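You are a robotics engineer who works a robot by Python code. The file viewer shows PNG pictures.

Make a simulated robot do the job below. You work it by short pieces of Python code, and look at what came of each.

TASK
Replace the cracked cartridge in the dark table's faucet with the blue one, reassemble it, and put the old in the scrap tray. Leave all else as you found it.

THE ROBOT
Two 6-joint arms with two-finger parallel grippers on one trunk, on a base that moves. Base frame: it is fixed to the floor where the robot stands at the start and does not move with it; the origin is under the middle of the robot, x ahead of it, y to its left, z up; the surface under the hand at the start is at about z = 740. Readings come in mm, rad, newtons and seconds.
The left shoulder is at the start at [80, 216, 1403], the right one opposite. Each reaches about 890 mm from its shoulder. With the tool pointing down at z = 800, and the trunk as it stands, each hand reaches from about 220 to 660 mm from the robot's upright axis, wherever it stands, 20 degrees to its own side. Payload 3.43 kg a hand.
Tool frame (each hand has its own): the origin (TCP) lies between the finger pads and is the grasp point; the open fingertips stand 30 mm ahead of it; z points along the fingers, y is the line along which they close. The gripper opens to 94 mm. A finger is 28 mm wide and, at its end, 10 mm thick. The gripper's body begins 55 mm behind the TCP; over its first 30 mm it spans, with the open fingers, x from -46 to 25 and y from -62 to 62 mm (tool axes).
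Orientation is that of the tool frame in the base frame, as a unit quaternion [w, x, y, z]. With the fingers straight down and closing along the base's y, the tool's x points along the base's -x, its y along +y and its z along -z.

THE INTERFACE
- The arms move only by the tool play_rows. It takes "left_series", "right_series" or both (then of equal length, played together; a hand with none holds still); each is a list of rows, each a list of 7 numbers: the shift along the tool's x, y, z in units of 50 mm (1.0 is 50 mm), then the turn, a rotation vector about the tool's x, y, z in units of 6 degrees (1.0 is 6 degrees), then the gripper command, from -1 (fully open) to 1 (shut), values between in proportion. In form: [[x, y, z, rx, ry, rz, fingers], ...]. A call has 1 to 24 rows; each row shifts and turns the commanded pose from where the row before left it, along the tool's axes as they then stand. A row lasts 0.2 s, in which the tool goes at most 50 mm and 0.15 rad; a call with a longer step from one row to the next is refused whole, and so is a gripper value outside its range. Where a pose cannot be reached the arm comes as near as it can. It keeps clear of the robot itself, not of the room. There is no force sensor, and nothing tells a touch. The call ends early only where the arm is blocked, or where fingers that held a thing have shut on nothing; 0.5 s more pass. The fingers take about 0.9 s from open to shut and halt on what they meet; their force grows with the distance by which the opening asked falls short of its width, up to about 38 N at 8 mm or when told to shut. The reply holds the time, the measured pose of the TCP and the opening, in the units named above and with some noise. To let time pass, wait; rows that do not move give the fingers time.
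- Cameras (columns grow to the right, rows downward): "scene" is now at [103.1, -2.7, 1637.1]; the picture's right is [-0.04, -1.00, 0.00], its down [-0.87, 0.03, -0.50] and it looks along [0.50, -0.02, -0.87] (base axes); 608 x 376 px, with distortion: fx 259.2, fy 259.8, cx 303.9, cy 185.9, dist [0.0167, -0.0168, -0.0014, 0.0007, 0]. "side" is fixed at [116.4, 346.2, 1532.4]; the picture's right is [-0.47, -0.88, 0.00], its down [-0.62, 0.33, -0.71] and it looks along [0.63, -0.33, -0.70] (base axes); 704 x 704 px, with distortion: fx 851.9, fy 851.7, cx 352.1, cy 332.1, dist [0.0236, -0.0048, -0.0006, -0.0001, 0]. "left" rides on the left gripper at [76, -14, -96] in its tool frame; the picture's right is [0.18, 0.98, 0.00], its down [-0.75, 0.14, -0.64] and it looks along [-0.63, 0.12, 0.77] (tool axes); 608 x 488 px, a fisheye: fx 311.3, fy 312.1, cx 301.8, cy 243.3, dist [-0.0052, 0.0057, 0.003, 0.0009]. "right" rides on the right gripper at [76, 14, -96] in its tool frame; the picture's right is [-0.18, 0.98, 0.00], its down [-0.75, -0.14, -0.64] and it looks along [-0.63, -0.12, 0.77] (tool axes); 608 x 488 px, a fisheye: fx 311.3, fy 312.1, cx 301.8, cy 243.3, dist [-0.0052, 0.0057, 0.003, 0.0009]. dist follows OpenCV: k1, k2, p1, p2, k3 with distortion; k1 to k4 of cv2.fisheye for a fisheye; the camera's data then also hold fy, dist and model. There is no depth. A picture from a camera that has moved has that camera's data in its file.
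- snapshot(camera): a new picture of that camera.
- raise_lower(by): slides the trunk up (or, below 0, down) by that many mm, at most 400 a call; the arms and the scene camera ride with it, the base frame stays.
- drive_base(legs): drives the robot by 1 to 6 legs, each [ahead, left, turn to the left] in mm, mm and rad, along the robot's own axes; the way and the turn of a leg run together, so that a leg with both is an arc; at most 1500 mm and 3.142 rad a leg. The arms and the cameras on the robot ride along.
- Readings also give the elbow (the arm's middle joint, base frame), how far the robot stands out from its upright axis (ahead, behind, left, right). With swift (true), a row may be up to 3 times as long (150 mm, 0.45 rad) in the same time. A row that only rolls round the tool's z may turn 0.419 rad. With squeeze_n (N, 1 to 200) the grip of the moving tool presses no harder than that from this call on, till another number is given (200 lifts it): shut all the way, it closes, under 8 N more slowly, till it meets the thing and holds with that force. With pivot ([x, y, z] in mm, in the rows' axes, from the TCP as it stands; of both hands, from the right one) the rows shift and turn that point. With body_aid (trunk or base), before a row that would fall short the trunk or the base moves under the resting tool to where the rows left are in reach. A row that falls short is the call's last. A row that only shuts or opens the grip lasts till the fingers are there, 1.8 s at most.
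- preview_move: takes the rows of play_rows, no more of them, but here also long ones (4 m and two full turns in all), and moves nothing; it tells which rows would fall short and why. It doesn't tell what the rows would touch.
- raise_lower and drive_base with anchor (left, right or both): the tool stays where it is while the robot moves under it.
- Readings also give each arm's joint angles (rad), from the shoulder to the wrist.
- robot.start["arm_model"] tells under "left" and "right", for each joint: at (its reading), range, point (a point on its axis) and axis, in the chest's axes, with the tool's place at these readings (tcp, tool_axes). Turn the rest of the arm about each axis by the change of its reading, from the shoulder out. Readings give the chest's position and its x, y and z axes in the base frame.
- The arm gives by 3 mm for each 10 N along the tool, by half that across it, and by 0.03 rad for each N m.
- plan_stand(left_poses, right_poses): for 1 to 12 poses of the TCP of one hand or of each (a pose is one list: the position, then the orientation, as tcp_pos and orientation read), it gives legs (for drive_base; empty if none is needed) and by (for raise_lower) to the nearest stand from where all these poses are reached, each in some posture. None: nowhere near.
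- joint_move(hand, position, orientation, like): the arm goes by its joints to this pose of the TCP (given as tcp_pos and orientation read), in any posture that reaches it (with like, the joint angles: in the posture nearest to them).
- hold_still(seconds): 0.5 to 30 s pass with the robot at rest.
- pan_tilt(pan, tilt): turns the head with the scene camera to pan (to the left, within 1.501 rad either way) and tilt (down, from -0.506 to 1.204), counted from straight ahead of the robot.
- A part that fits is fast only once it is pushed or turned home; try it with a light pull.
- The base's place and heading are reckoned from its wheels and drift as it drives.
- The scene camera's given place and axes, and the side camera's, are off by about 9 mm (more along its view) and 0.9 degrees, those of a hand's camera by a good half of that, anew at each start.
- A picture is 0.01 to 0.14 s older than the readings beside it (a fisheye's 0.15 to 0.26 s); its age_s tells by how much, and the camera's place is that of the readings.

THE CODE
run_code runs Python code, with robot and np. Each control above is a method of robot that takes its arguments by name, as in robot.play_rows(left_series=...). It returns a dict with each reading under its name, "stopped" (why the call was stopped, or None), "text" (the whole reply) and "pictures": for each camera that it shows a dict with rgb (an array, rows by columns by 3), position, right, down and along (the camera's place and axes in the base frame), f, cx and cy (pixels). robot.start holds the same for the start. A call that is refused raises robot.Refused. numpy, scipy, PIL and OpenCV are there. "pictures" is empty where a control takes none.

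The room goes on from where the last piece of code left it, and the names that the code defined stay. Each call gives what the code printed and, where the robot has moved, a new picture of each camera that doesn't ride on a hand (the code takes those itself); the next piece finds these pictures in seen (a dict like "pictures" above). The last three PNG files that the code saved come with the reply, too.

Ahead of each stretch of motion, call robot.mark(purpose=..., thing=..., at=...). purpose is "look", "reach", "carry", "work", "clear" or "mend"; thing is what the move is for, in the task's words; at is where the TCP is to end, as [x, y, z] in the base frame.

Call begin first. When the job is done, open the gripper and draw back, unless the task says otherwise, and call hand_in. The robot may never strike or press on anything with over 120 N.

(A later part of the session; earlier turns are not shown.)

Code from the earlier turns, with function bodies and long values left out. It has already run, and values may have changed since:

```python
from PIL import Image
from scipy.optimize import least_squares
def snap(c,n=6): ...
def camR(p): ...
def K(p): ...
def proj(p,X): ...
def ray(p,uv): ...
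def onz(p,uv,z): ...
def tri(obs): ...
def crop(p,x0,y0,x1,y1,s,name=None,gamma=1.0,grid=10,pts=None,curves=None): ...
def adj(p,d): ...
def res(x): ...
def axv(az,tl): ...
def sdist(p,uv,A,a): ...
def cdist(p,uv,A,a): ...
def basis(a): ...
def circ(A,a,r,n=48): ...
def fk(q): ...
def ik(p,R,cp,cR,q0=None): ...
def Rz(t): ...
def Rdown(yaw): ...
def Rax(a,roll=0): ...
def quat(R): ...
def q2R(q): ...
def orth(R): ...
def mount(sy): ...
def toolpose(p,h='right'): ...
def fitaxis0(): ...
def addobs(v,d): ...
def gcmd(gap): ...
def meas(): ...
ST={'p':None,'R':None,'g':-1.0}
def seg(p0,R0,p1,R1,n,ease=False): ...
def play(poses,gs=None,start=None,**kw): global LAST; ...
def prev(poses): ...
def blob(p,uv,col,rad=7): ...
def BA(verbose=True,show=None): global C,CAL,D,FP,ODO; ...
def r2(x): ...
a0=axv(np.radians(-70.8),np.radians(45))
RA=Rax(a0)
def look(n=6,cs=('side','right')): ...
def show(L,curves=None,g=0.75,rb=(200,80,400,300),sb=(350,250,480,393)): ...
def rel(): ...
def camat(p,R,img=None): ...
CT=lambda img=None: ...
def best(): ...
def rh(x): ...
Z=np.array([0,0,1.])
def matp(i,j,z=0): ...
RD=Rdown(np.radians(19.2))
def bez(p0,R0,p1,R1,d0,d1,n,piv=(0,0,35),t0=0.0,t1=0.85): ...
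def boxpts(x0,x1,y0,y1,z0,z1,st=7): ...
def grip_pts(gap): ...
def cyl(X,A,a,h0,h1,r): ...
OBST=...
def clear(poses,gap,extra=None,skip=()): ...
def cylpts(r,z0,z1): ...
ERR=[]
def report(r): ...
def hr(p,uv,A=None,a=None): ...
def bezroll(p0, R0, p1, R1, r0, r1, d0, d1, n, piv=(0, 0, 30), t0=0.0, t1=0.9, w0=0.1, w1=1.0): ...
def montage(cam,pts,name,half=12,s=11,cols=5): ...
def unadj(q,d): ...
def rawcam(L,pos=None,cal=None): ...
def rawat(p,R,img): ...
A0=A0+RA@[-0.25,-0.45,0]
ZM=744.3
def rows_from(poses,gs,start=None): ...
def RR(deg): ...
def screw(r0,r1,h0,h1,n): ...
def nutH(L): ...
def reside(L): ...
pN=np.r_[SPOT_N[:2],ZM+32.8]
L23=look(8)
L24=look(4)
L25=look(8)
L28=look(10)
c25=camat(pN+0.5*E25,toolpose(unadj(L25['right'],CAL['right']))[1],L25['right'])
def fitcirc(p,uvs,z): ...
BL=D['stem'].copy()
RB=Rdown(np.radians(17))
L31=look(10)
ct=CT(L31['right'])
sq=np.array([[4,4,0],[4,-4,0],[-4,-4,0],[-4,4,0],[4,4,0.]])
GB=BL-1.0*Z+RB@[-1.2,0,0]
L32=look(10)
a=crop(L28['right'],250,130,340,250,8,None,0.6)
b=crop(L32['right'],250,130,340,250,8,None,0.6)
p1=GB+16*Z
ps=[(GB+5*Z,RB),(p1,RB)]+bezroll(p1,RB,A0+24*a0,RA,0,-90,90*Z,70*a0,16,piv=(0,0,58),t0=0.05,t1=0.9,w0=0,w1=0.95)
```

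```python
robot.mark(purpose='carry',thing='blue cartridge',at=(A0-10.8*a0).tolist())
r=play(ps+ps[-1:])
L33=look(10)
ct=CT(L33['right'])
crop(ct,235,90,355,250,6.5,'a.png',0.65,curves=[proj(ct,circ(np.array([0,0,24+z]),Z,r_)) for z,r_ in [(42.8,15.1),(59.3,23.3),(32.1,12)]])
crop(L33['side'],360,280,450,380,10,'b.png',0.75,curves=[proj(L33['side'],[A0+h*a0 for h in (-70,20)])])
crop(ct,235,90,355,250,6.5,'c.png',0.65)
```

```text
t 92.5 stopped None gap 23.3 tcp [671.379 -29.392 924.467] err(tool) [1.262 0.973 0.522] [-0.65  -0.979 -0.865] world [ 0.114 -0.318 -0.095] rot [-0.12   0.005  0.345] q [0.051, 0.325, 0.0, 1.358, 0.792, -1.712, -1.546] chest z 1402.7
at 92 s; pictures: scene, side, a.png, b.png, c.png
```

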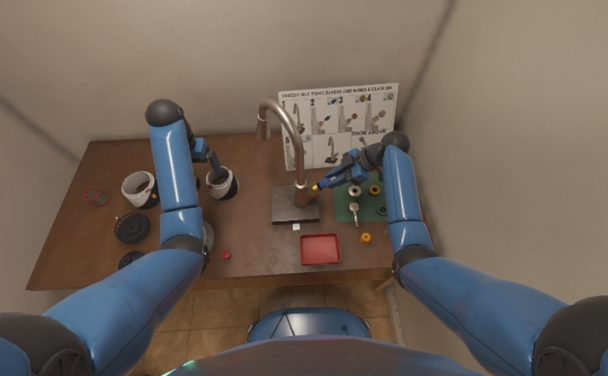

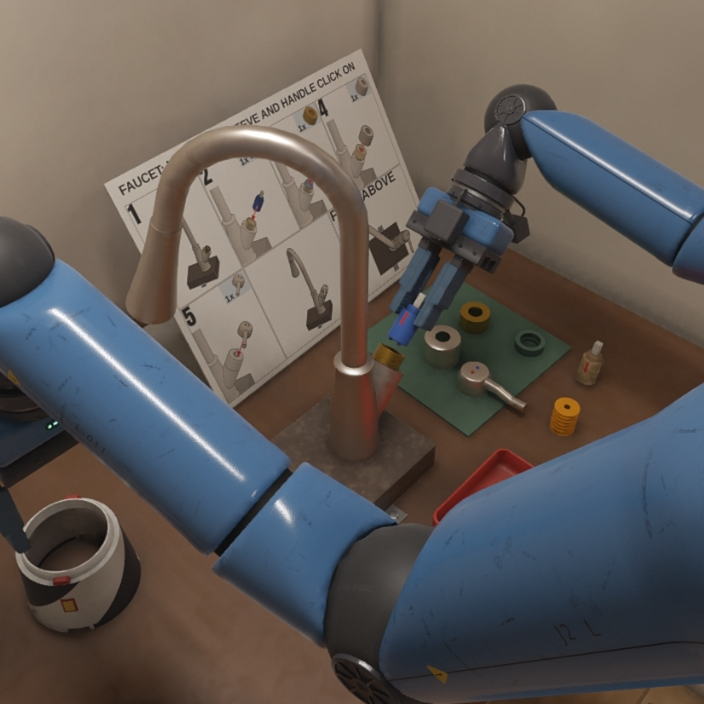

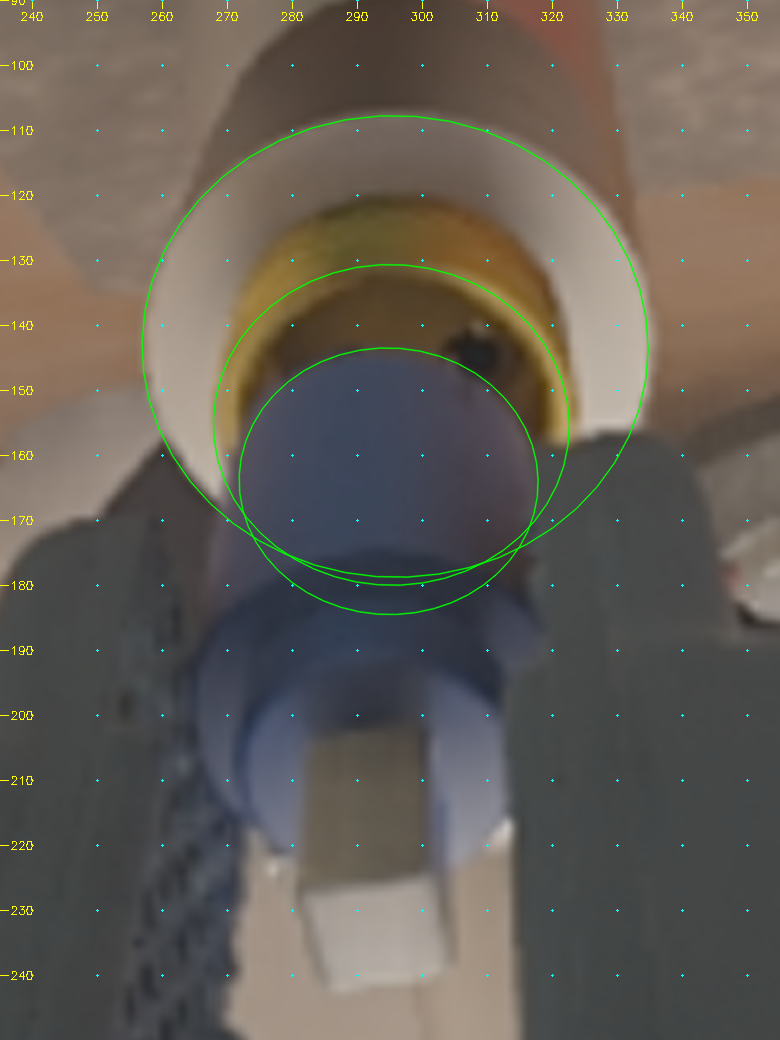

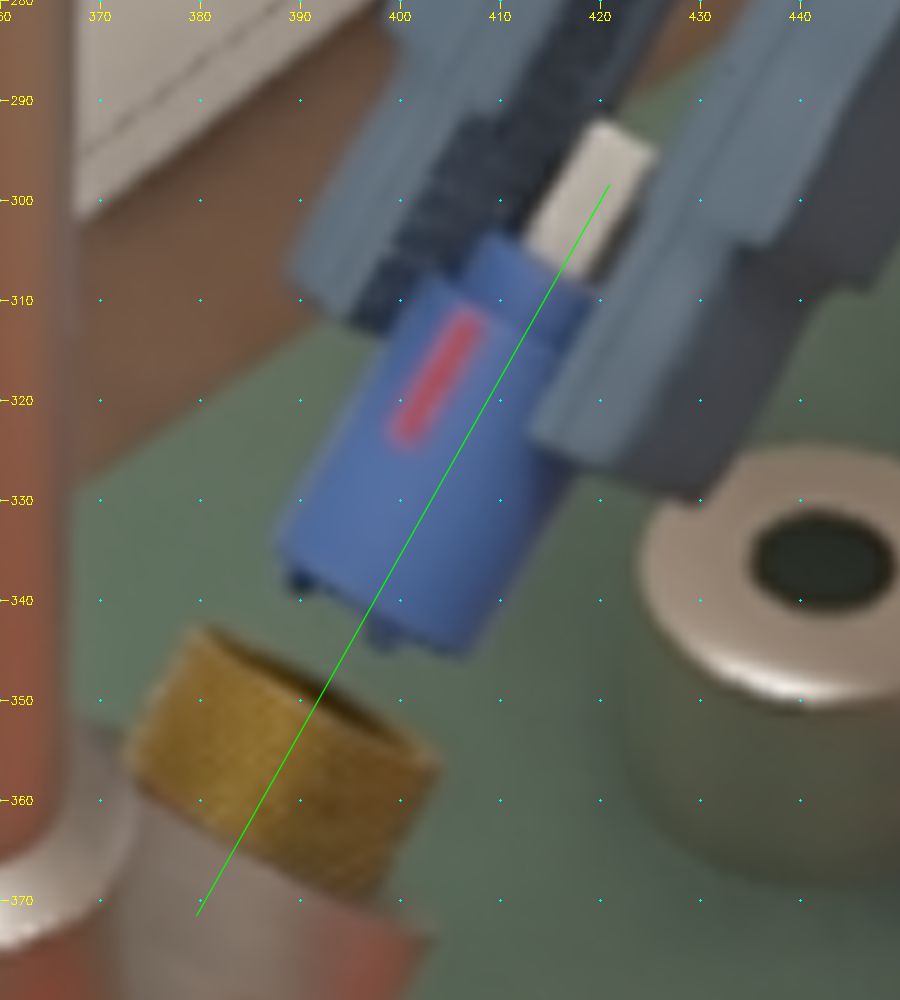

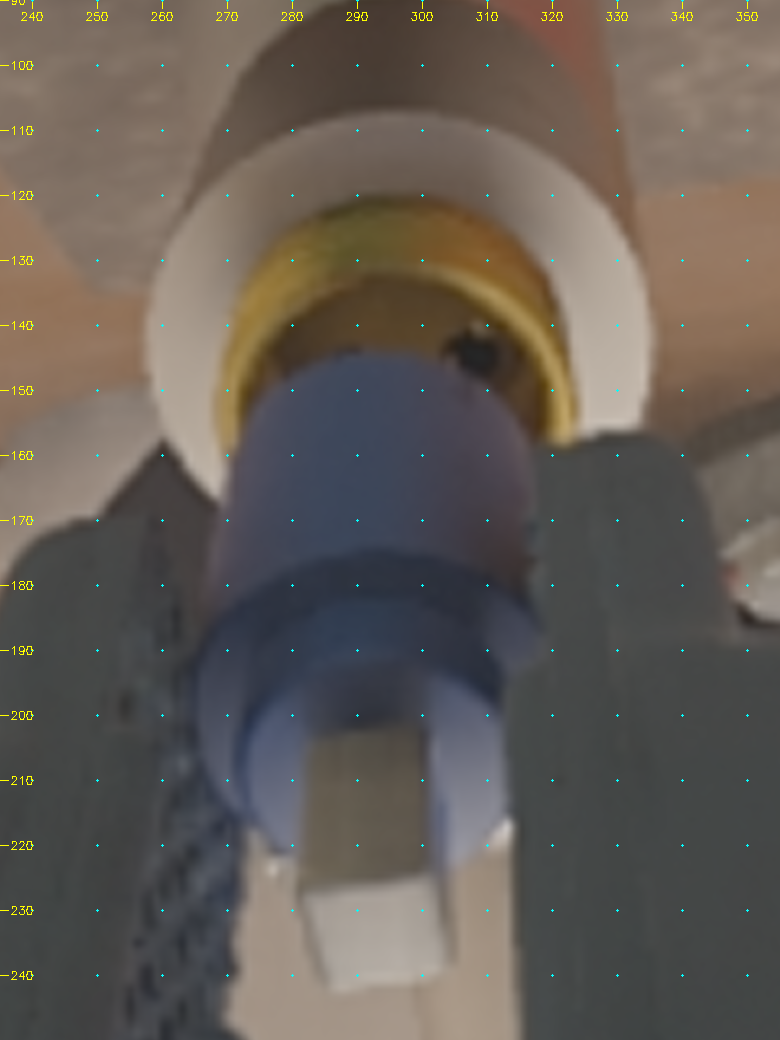

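```python
RI=RR(-90);off=RI@[0.1,0.35,0]
r=play([(A0+h*a0+off,RI) for h in (20,16,13,10,6,2)])
L34=look(6);show(L34,None,g=0.65,rb=(235,90,355,250),sb=(360,280,450,380));print(rel())
```

```text
t 93.9 stopped None gap 23.3 tcp [666.775 -14.614 907.782] err(tool) [2.021 0.11  1.259] [ 0.646 -0.952 -1.068] world [ 0.685 -0.688 -1.01 ] rot [-0.151 -0.001  0.305] q [0.019, 0.321, 0.0, 1.318, 0.789, -1.658, -1.553] chest z 1402.6
(array([ 0.46 , -2.121, -0.741]), array([ -0.119,   0.117, -89.695]))
at 94 s; pictures: scene, side, a.png, b.png
```

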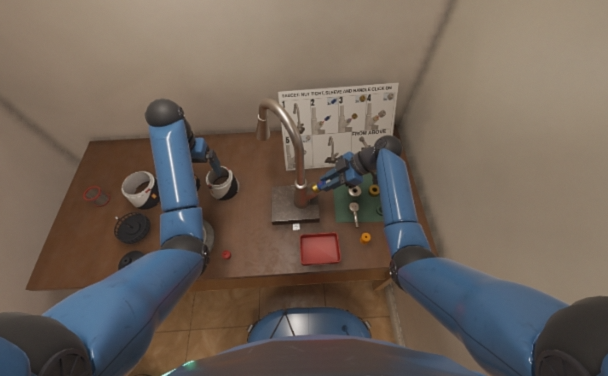

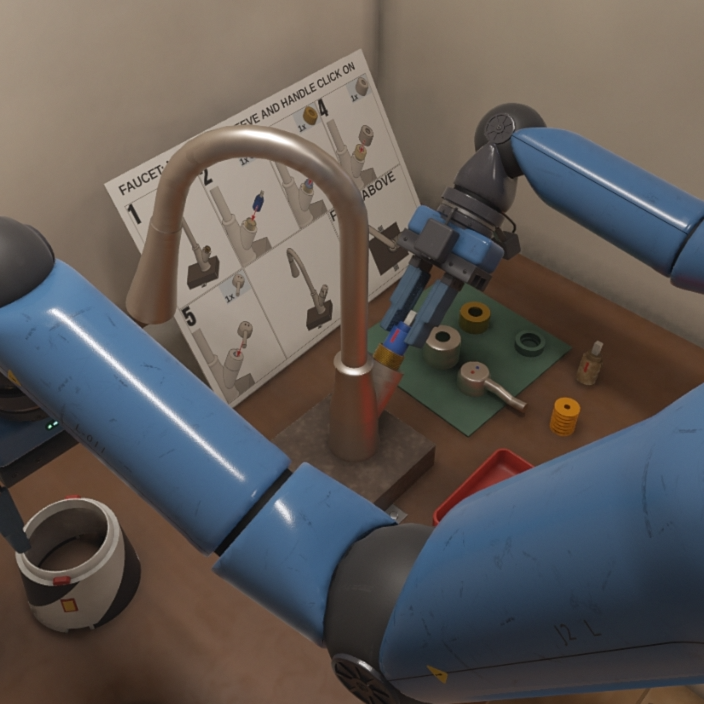

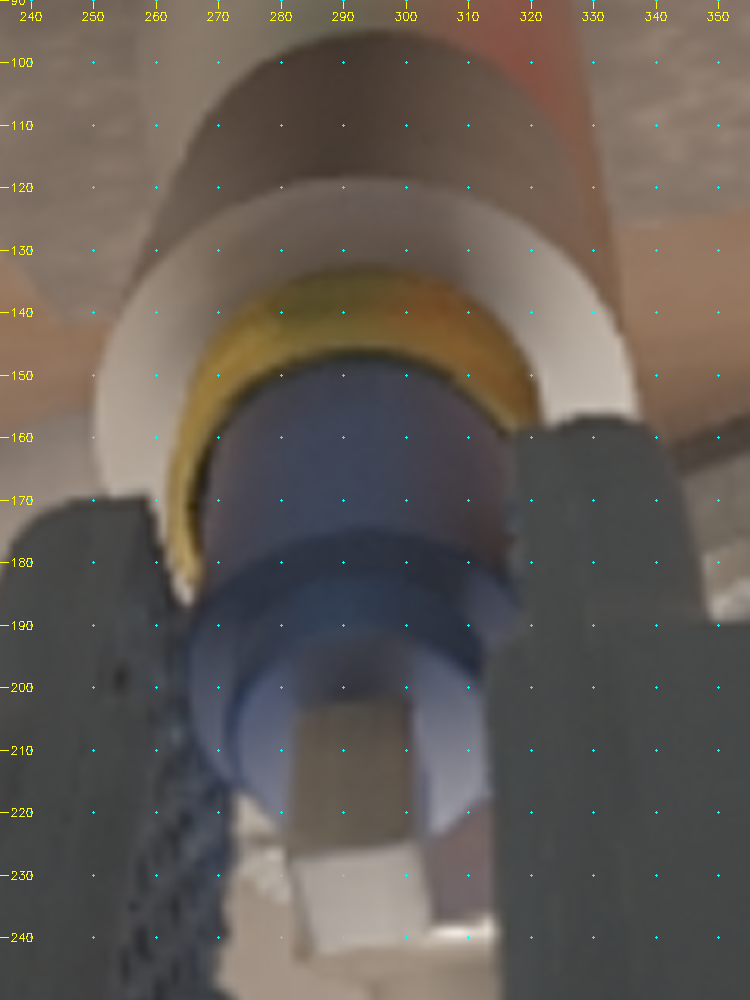

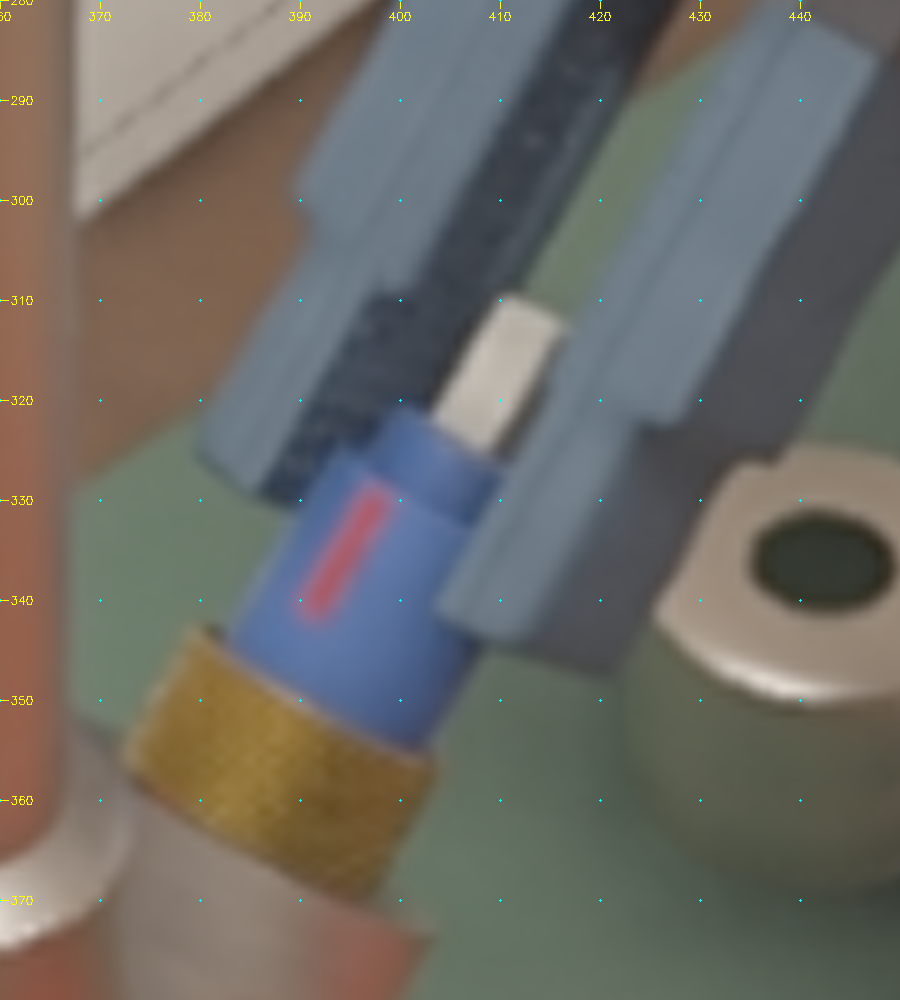

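```python
robot.mark(purpose='work',thing='blue cartridge',at=(A0-11*a0).tolist())
off=RI@[-0.2,-0.1,0]
r=play([(A0+h*a0+off,RI) for h in (-2,-5,-7.5,-10,-12.5,-12.5)])
L35=look(8)
a=crop(L23['side'],365,305,425,375,11,None,0.75);b=crop(L35['side'],365,305,425,375,11,None,0.75)
Image.fromarray(np.hstack([a,b])).save('b.png');print(rel())
crop(L35['right'],235,110,355,260,6,'a.png',0.65)
```

```text
t 95.2 stopped None gap 23.3 tcp [664.931  -6.138 900.861] err(tool) [ 1.126 -0.485 -2.258] [ 0.5    0.209 -0.839] world [ 0.68  -1.531  0.52 ] rot [-0.154  0.058  0.272] q [-0.002, 0.325, 0.0, 1.283, 0.785, -1.621, -1.562] chest z 1402.7
(array([-0.585, -0.926, 10.242]), array([ -0.076,   0.167, -89.728]))
at 95 s; pictures: scene, side, b.png, a.png
```

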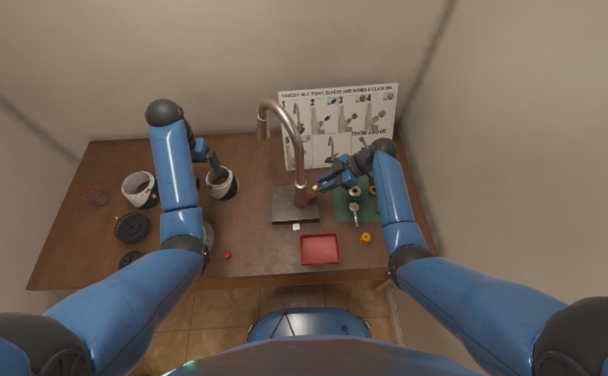

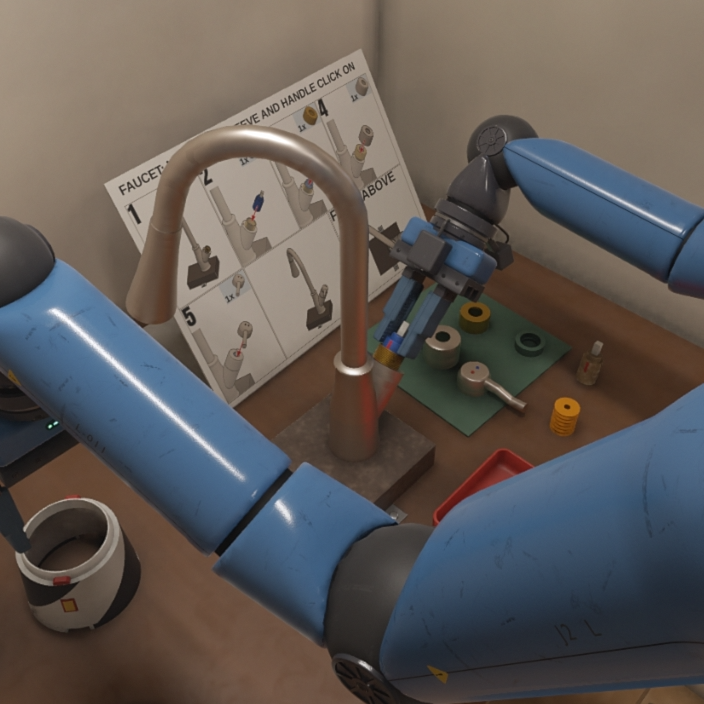

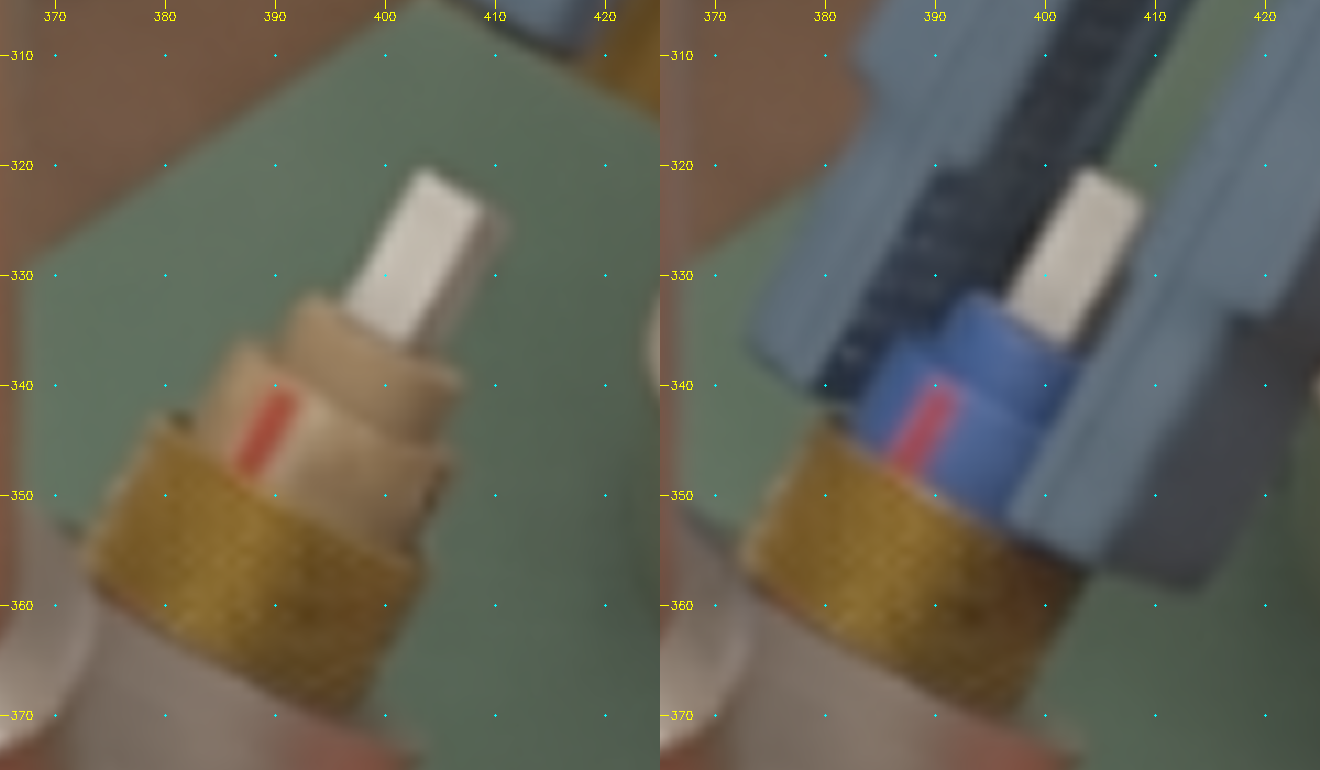

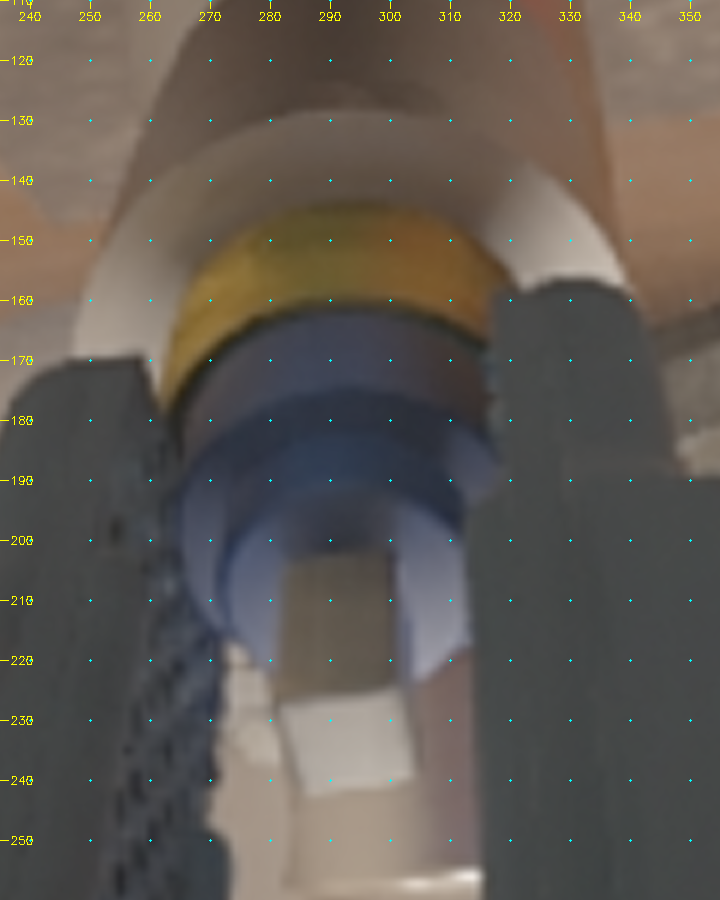

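```python
r=play([(A0-14.5*a0+off,RI),(A0-14.5*a0+off,RI),(A0-11.3*a0+off,RI)])
robot.mark(purpose='clear',thing='blue cartridge',at=(A0+20*a0).tolist())
r=play([(ST['p'],RI)],gcmd(52))
NUT=onz(c25,(294.5,211.7),ZM+22.3);print(NUT,pN,tri([(c25,(294.5,211.7)),(L28['side'],(475.2,311.8))]))
GNm=np.r_[NUT[:2],ZM+32.8]
p1=A0+10*a0
ps=[(A0-4*a0,RI),(p1,RI)]+bezroll(p1,RA,GNm+26*Z,RD,-90,-90,65*a0,70*Z,11,piv=(0,0,30),t0=0.1,t1=0.95)
OBST['stem']=(A0,a0,-30,-9,6);OBST['cart']=(A0,a0,-43,-26,12)
clear(ps,52);prev(ps+[(GNm,ps[-1][1])])
```

```text
t 96.1 stopped None gap 23.3 tcp [664.994  -6.062 900.715] err(tool) [ 1.193 -0.569 -0.919] [0.456 0.081 0.405] world [ 0.482 -0.642 -0.401] rot [-0.239  0.026  0.275] q [0.0, 0.325, 0.0, 1.281, 0.787, -1.623, -1.562] chest z 1402.6
t 97.1 stopped None gap 52.2 tcp [664.866  -5.628 900.168] err(tool) [ 1.26  -0.592 -0.213] [ 0.875 -0.453  0.411] world [ 0.718 -0.475 -0.825] rot [-0.264 -0.056  0.367] q [-0.002, 0.323, 0.0, 1.285, 0.785, -1.623, -1.562] chest z 1402.6
[ 761.877 -173.444  766.6  ] [ 763.524 -173.704  777.1  ] (array([ 761.504, -173.545,  765.917]), [0.7038046641923601, 0.7038046641924971])
clear {'tube': (49.7, 0), 'col': (39.4, 0), 'branch': (26.1, 0), 'spool': (130.3, 12), 'handle': (58.5, 12), 'sleeve': (41.8, 11), 'collar': (13.9, 0), 'nutm': (7.4, 12), 'old': (106.2, 12), 'oldstem': (104.3, 12), 'holder': (29.3, 12), 'stem': (19.6, 2), 'cart': (14.1, 0)} max step 29.623921522462567 0.09632485092099755
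every row is in reach
at 97 s; pictures: scene, side
```

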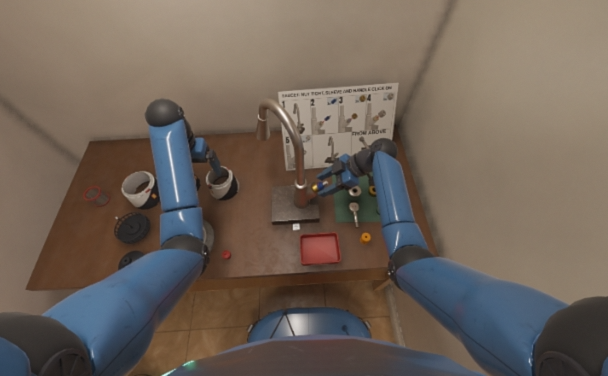

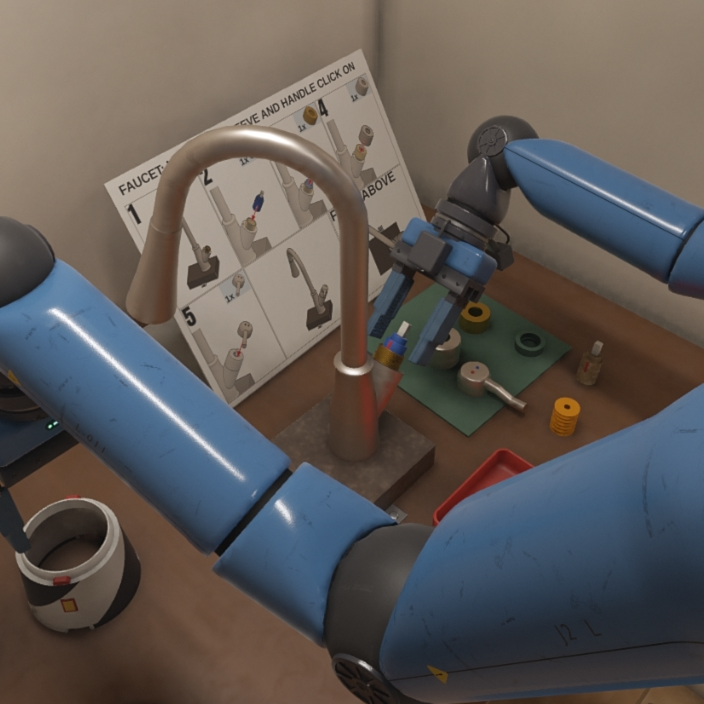

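```python
robot.mark(purpose='reach',thing='nut',at=GNm.tolist())
r=play(ps+ps[-1:]);RN=ps[-1][1]
L36=look(8);E36=ERR[-1][1]
def curcam(L,E,w=0.7): return camat(ST['p']+w*E,toolpose(unadj(L['right'],CAL['right']))[1],L['right'])
c36=curcam(L36,E36)
crop(c36,235,110,355,230,8,'a.png',0.7,curves=[proj(c36,circ(NUT,Z,r_)) for r_ in (19.7,10)])
a=crop(L23['side'],365,305,425,375,11,None,0.75);b=crop(L36['side'],365,305,425,375,11,None,0.75)
Image.fromarray(np.hstack([a,b])).save('b.png')
```

```text
t 100.3 stopped None gap 52.2 tcp [ 761.152 -174.352  801.784] err(tool) [0.618 0.983 1.316] [0.774 0.986 1.5  ] world [-0.701 -0.982 -1.408] rot [-0.317 -0.196  0.174] q [0.087, 0.489, 0.0, 0.902, 0.002, -1.396, -1.688] chest z 1402.6
at 100 s; pictures: scene, side, a.png, b.png
```

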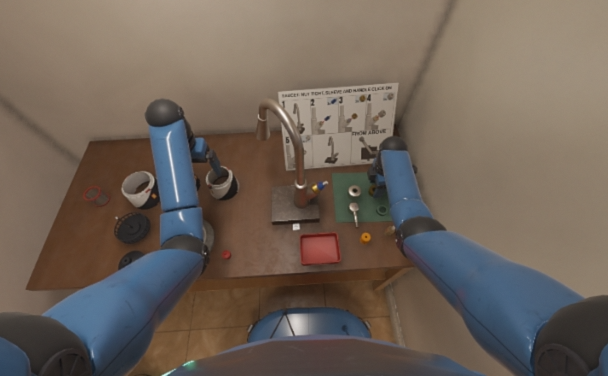

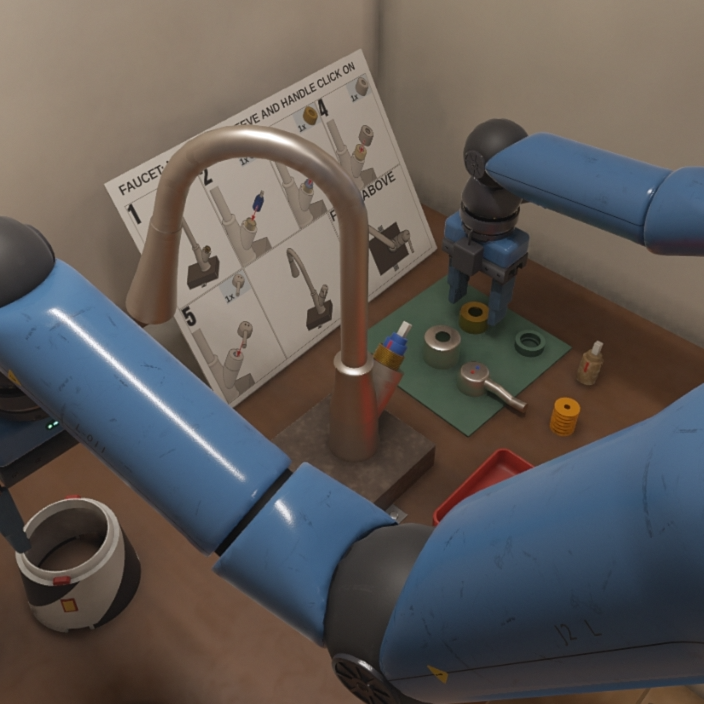

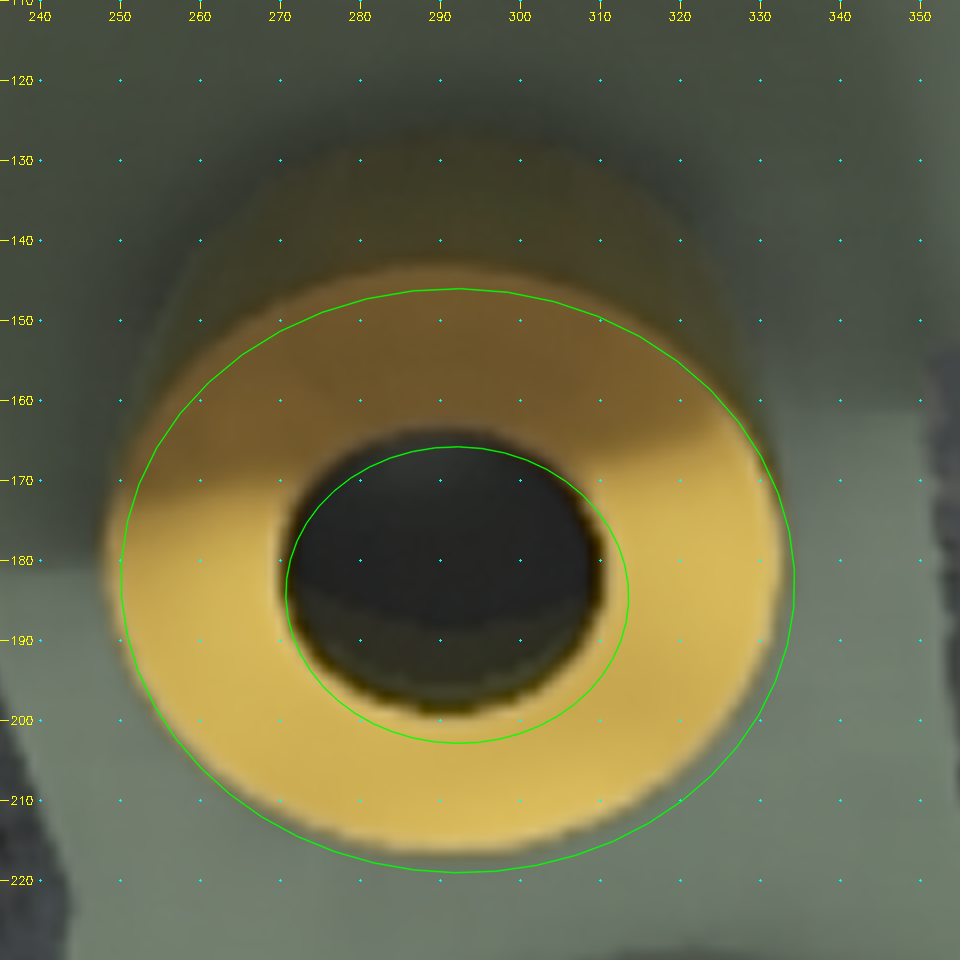

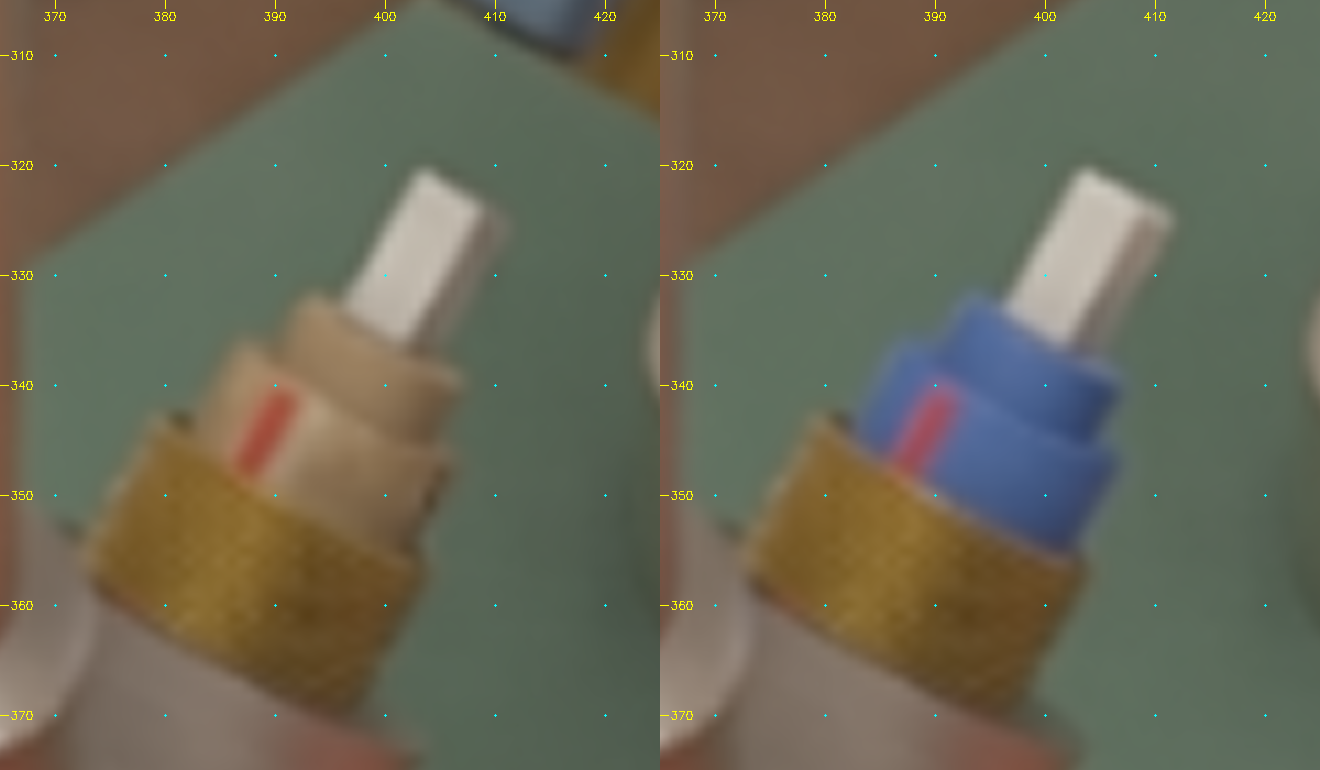

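```python
X,e=tri([(c25,(294.5,211.7)),(c36,(290.2,181.4)),(L28['side'],(475.2,311.8))]);print(X,e,tri([(c25,(294.5,211.7)),(c36,(290.2,181.4))]))
NUT=onz(c36,(290.2,181.4),765.8);print(NUT)
GNm=NUT+10.8*Z-0.5*E36
r=play(seg(ST['p'],ST['R'],GNm,RN,3,True)+[(GNm,RN)]*2,[gcmd(52)]*3+[1,1])
L37=look(6)
a=crop(L24['right'],230,130,360,270,5.5,None,0.7);b=crop(L37['right'],230,130,360,270,5.5,None,0.7)
Image.fromarray(np.hstack([a,b])).save('a.png')
```

```text
[ 762.598 -173.939  764.633] [0.8121089537312542, 0.3284964003071317, 0.8970918907699125] (array([ 763.075, -173.583,  764.403]), [0.3937687376731781, 0.39376873767324355])
[ 762.956 -174.754  765.8  ]
t 102.2 stopped None gap 38.9 tcp [ 762.778 -176.224  778.365] err(tool) [ 1.678  1.143 -1.061] [-0.83   0.67  -1.196] world [-0.717 -0.698  1.128] rot [-0.193 -0.16   0.258] q [0.091, 0.534, 0.0, 0.747, 0.002, -1.283, -1.691] chest z 1402.7
at 102 s; pictures: scene, side, a.png
```

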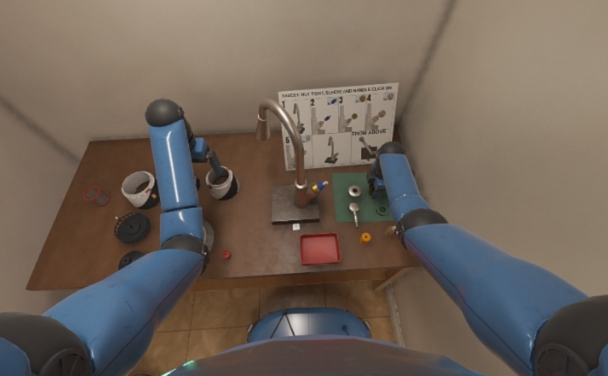

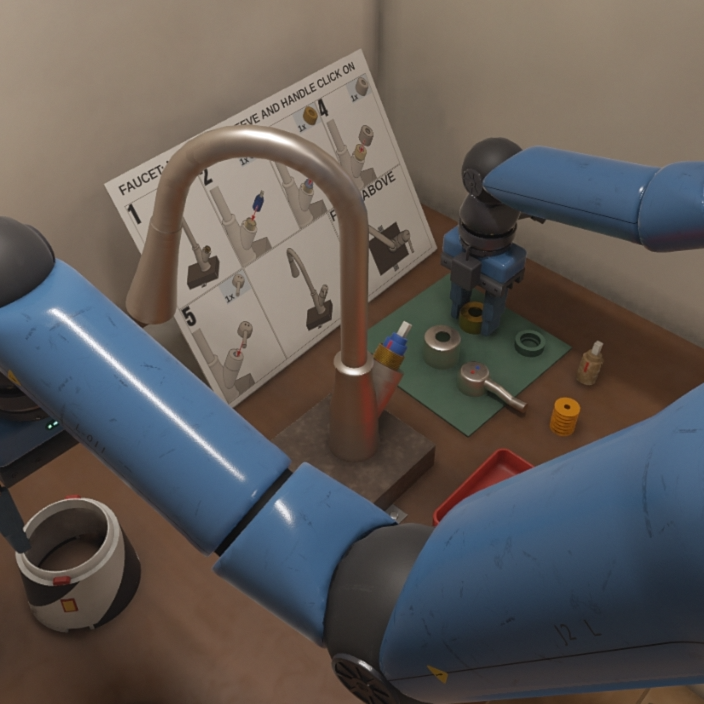

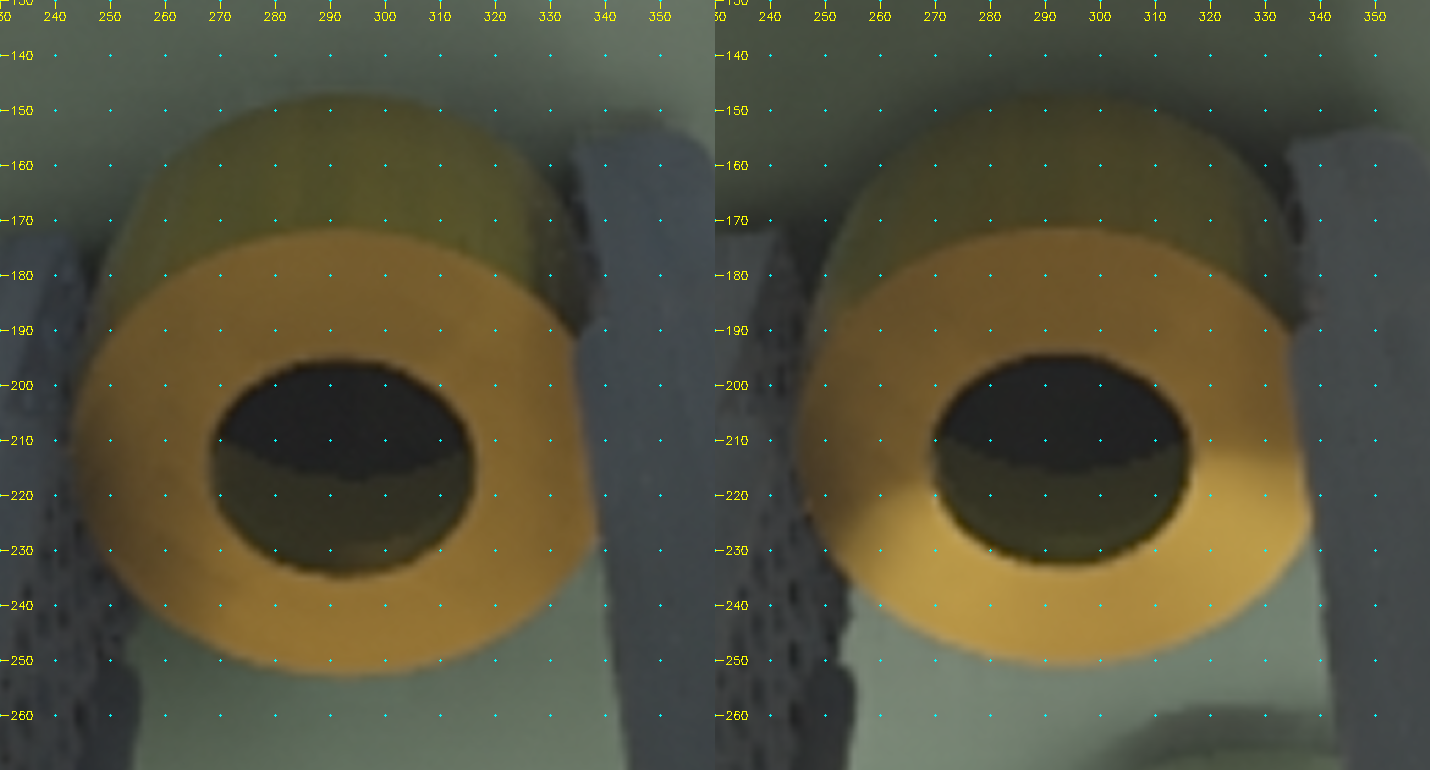

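```python
from scipy.ndimage import map_coordinates,gaussian_filter1d
def edges(cam,A,a,r,w=4,n=60,sel=None):
    X=circ(A,a,r,n)[:-1];uv=proj(cam,X);uo=proj(cam,A+(X-A)*1.05);nr=uo-uv;nr/=np.linalg.norm(nr,axis=1)[:,None]
    t=np.arange(-w,w+.01,.2);out=[];im=(cam['rgb']/255.)**1.0
    for k,(q,d) in enumerate(zip(uv,nr)):
        if sel is not None and not sel(q): continue
        P=q+np.outer(t,d);pr=np.stack([map_coordinates(im[...,c],P[:,::-1].T,order=1) for c in range(3)],1)
        g=np.linalg.norm(gaussian_filter1d(pr,3,axis=0,order=1),axis=1);i=np.argmax(g)
        if 1<i<len(t)-2 and g[i]>0.003: out.append(q+t[i]*d)
    return np.array(out)
def fitring(cam,A,a,r,free='z',w=4,sel=None):
    A=np.array(A,float)
    for it in range(2):
        E=edges(cam,A,a,r,w if it==0 else 2,sel=sel);v=ray(cam,E)
        def f(x):
            B=x[:3] if free=='z' else x[:3]-((x[:3]-A)@a)*a
            X=cam['position']+v*(((B-cam['position'])@a)/(v@a))[:,None];return np.r_[np.linalg.norm(X-B,axis=1)-(r if free=='z' else x[3]),1e-3*(x[3]-r),1e-3*((x[:3]-A)@a)]
        s=least_squares(f,[*A,r],loss='soft_l1',f_scale=0.1)
        if free=='z': A=s.x[:3]
        else: A=s.x[:3]-((s.x[:3]-A)@a)*a;r=s.x[3]
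    return A,r,len(E),float(np.std(s.fun))
for L in (L24,L23): print(fitring(CT(L['right']),[0,0,10.3],Z,9.8,'r'))
rn=fitring(CT(L24['right']),[0,0,10.3],Z,9.8,'r')[1]
for L in (L25,L37): print(fitring(CT(L['right']),[0,0,11],Z,rn,'z'))
NH=fitring(CT(L37['right']),[0,0,11],Z,rn,'z')[0]
del OBST['nutm']
p1=ST['p']+8*Z
ps=[(p1,RN)]+bezroll(p1,RD,A0+34*a0,RA,-90,-164,100*Z,55*a0,14,piv=(0,0,35),t0=0.05,t1=0.9,w0=0,w1=0.95)
clear(ps,40,cylpts(20,12,35));prev(ps)
```

```text
(array([-0.293, -0.167, 10.3  ]), np.float64(9.782001058051799), 60, 0.06439907176214493)
(array([-0.182, -0.179, 10.3  ]), np.float64(9.860135431533761), 60, 0.13229611391161472)
(array([ 0.175,  0.788, 11.55 ]), np.float64(9.782001058051799), 60, 0.0714600168493272)
(array([-1.578, -0.205, 13.106]), np.float64(9.782001058051799), 60, 0.0918864454582385)
clear {'tube': (58.1, 14), 'col': (53.2, 14), 'branch': (59.0, 14), 'spool': (121.2, 0), 'handle': (59.9, 0), 'sleeve': (31.0, 3), 'collar': (42.2, 14), 'old': (104.5, 0), 'oldstem': (96.6, 0), 'holder': (30.8, 0), 'stem': (16.1, 14), 'cart': (26.2, 14)} max step 24.34564556634769 0.12317818449563489
every row is in reach
at 102 s; pictures: scene, side
```

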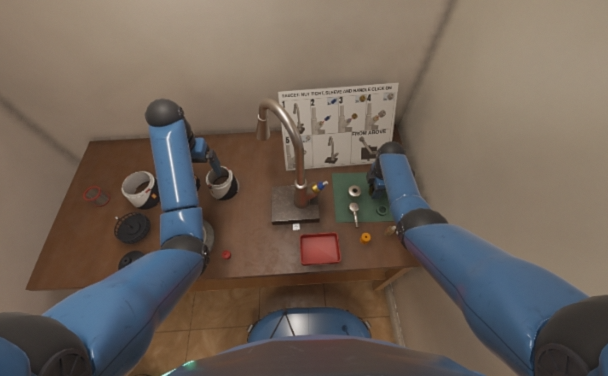

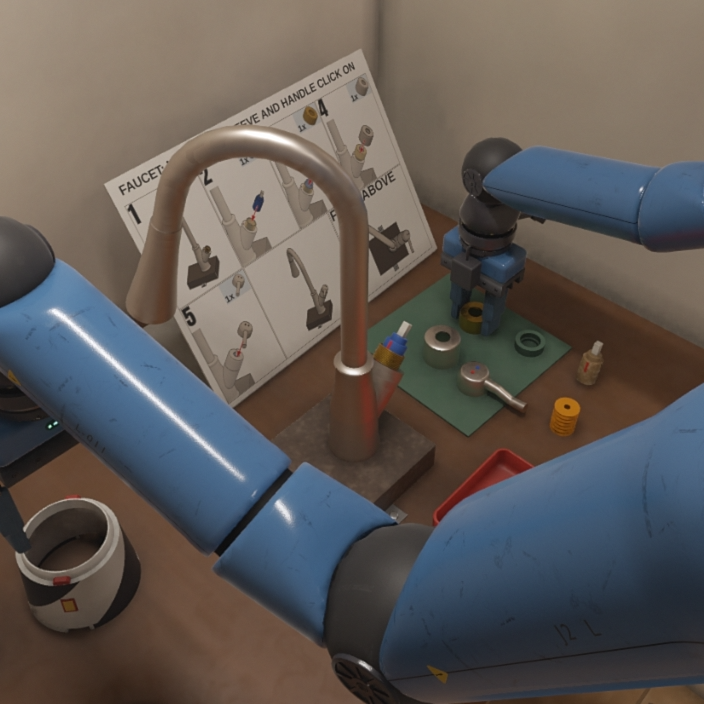

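```python
NO=np.array([-1.1,0,0])
def npose(h,roll): R=RR(roll);return (A0+h*a0-R@NO,R)
robot.mark(purpose='carry',thing='nut',at=(A0-12*a0).tolist())
ps=[(p1,RN)]+bezroll(p1,RD,npose(34,-164)[0],RA,-90,-164,100*Z,55*a0,14,piv=(0,0,35),t0=0.05,t1=0.9,w0=0,w1=0.95)+[npose(h,-164) for h in (26,18,10,3,-2,-2)]
r=play(ps)
L38=look(8)
ct=CT(L38['right'])
crop(ct,225,100,365,270,6,'a.png',0.65,curves=[proj(ct,circ(NO+[0,0,z],Z,r_)) for z,r_ in [(57.3,15.1),(57.3,23.3)]])
crop(L38['side'],360,295,440,385,11,'b.png',0.75,curves=[proj(L38['side'],[A0+h*a0 for h in (-70,20)])])
```

```text
t 106.6 stopped None gap 38.9 tcp [666.989 -12.88  906.592] err(tool) [-0.29   1.697 -0.792] [ 1.319  0.513 -1.24 ] world [ 0.696 -1.42  -0.133] rot [ 0.073 -0.152  0.184] q [0.014, 0.323, 0.0, 1.304, 0.789, -1.644, -2.852] chest z 1402.6
at 107 s; pictures: scene, side, a.png, b.png
```

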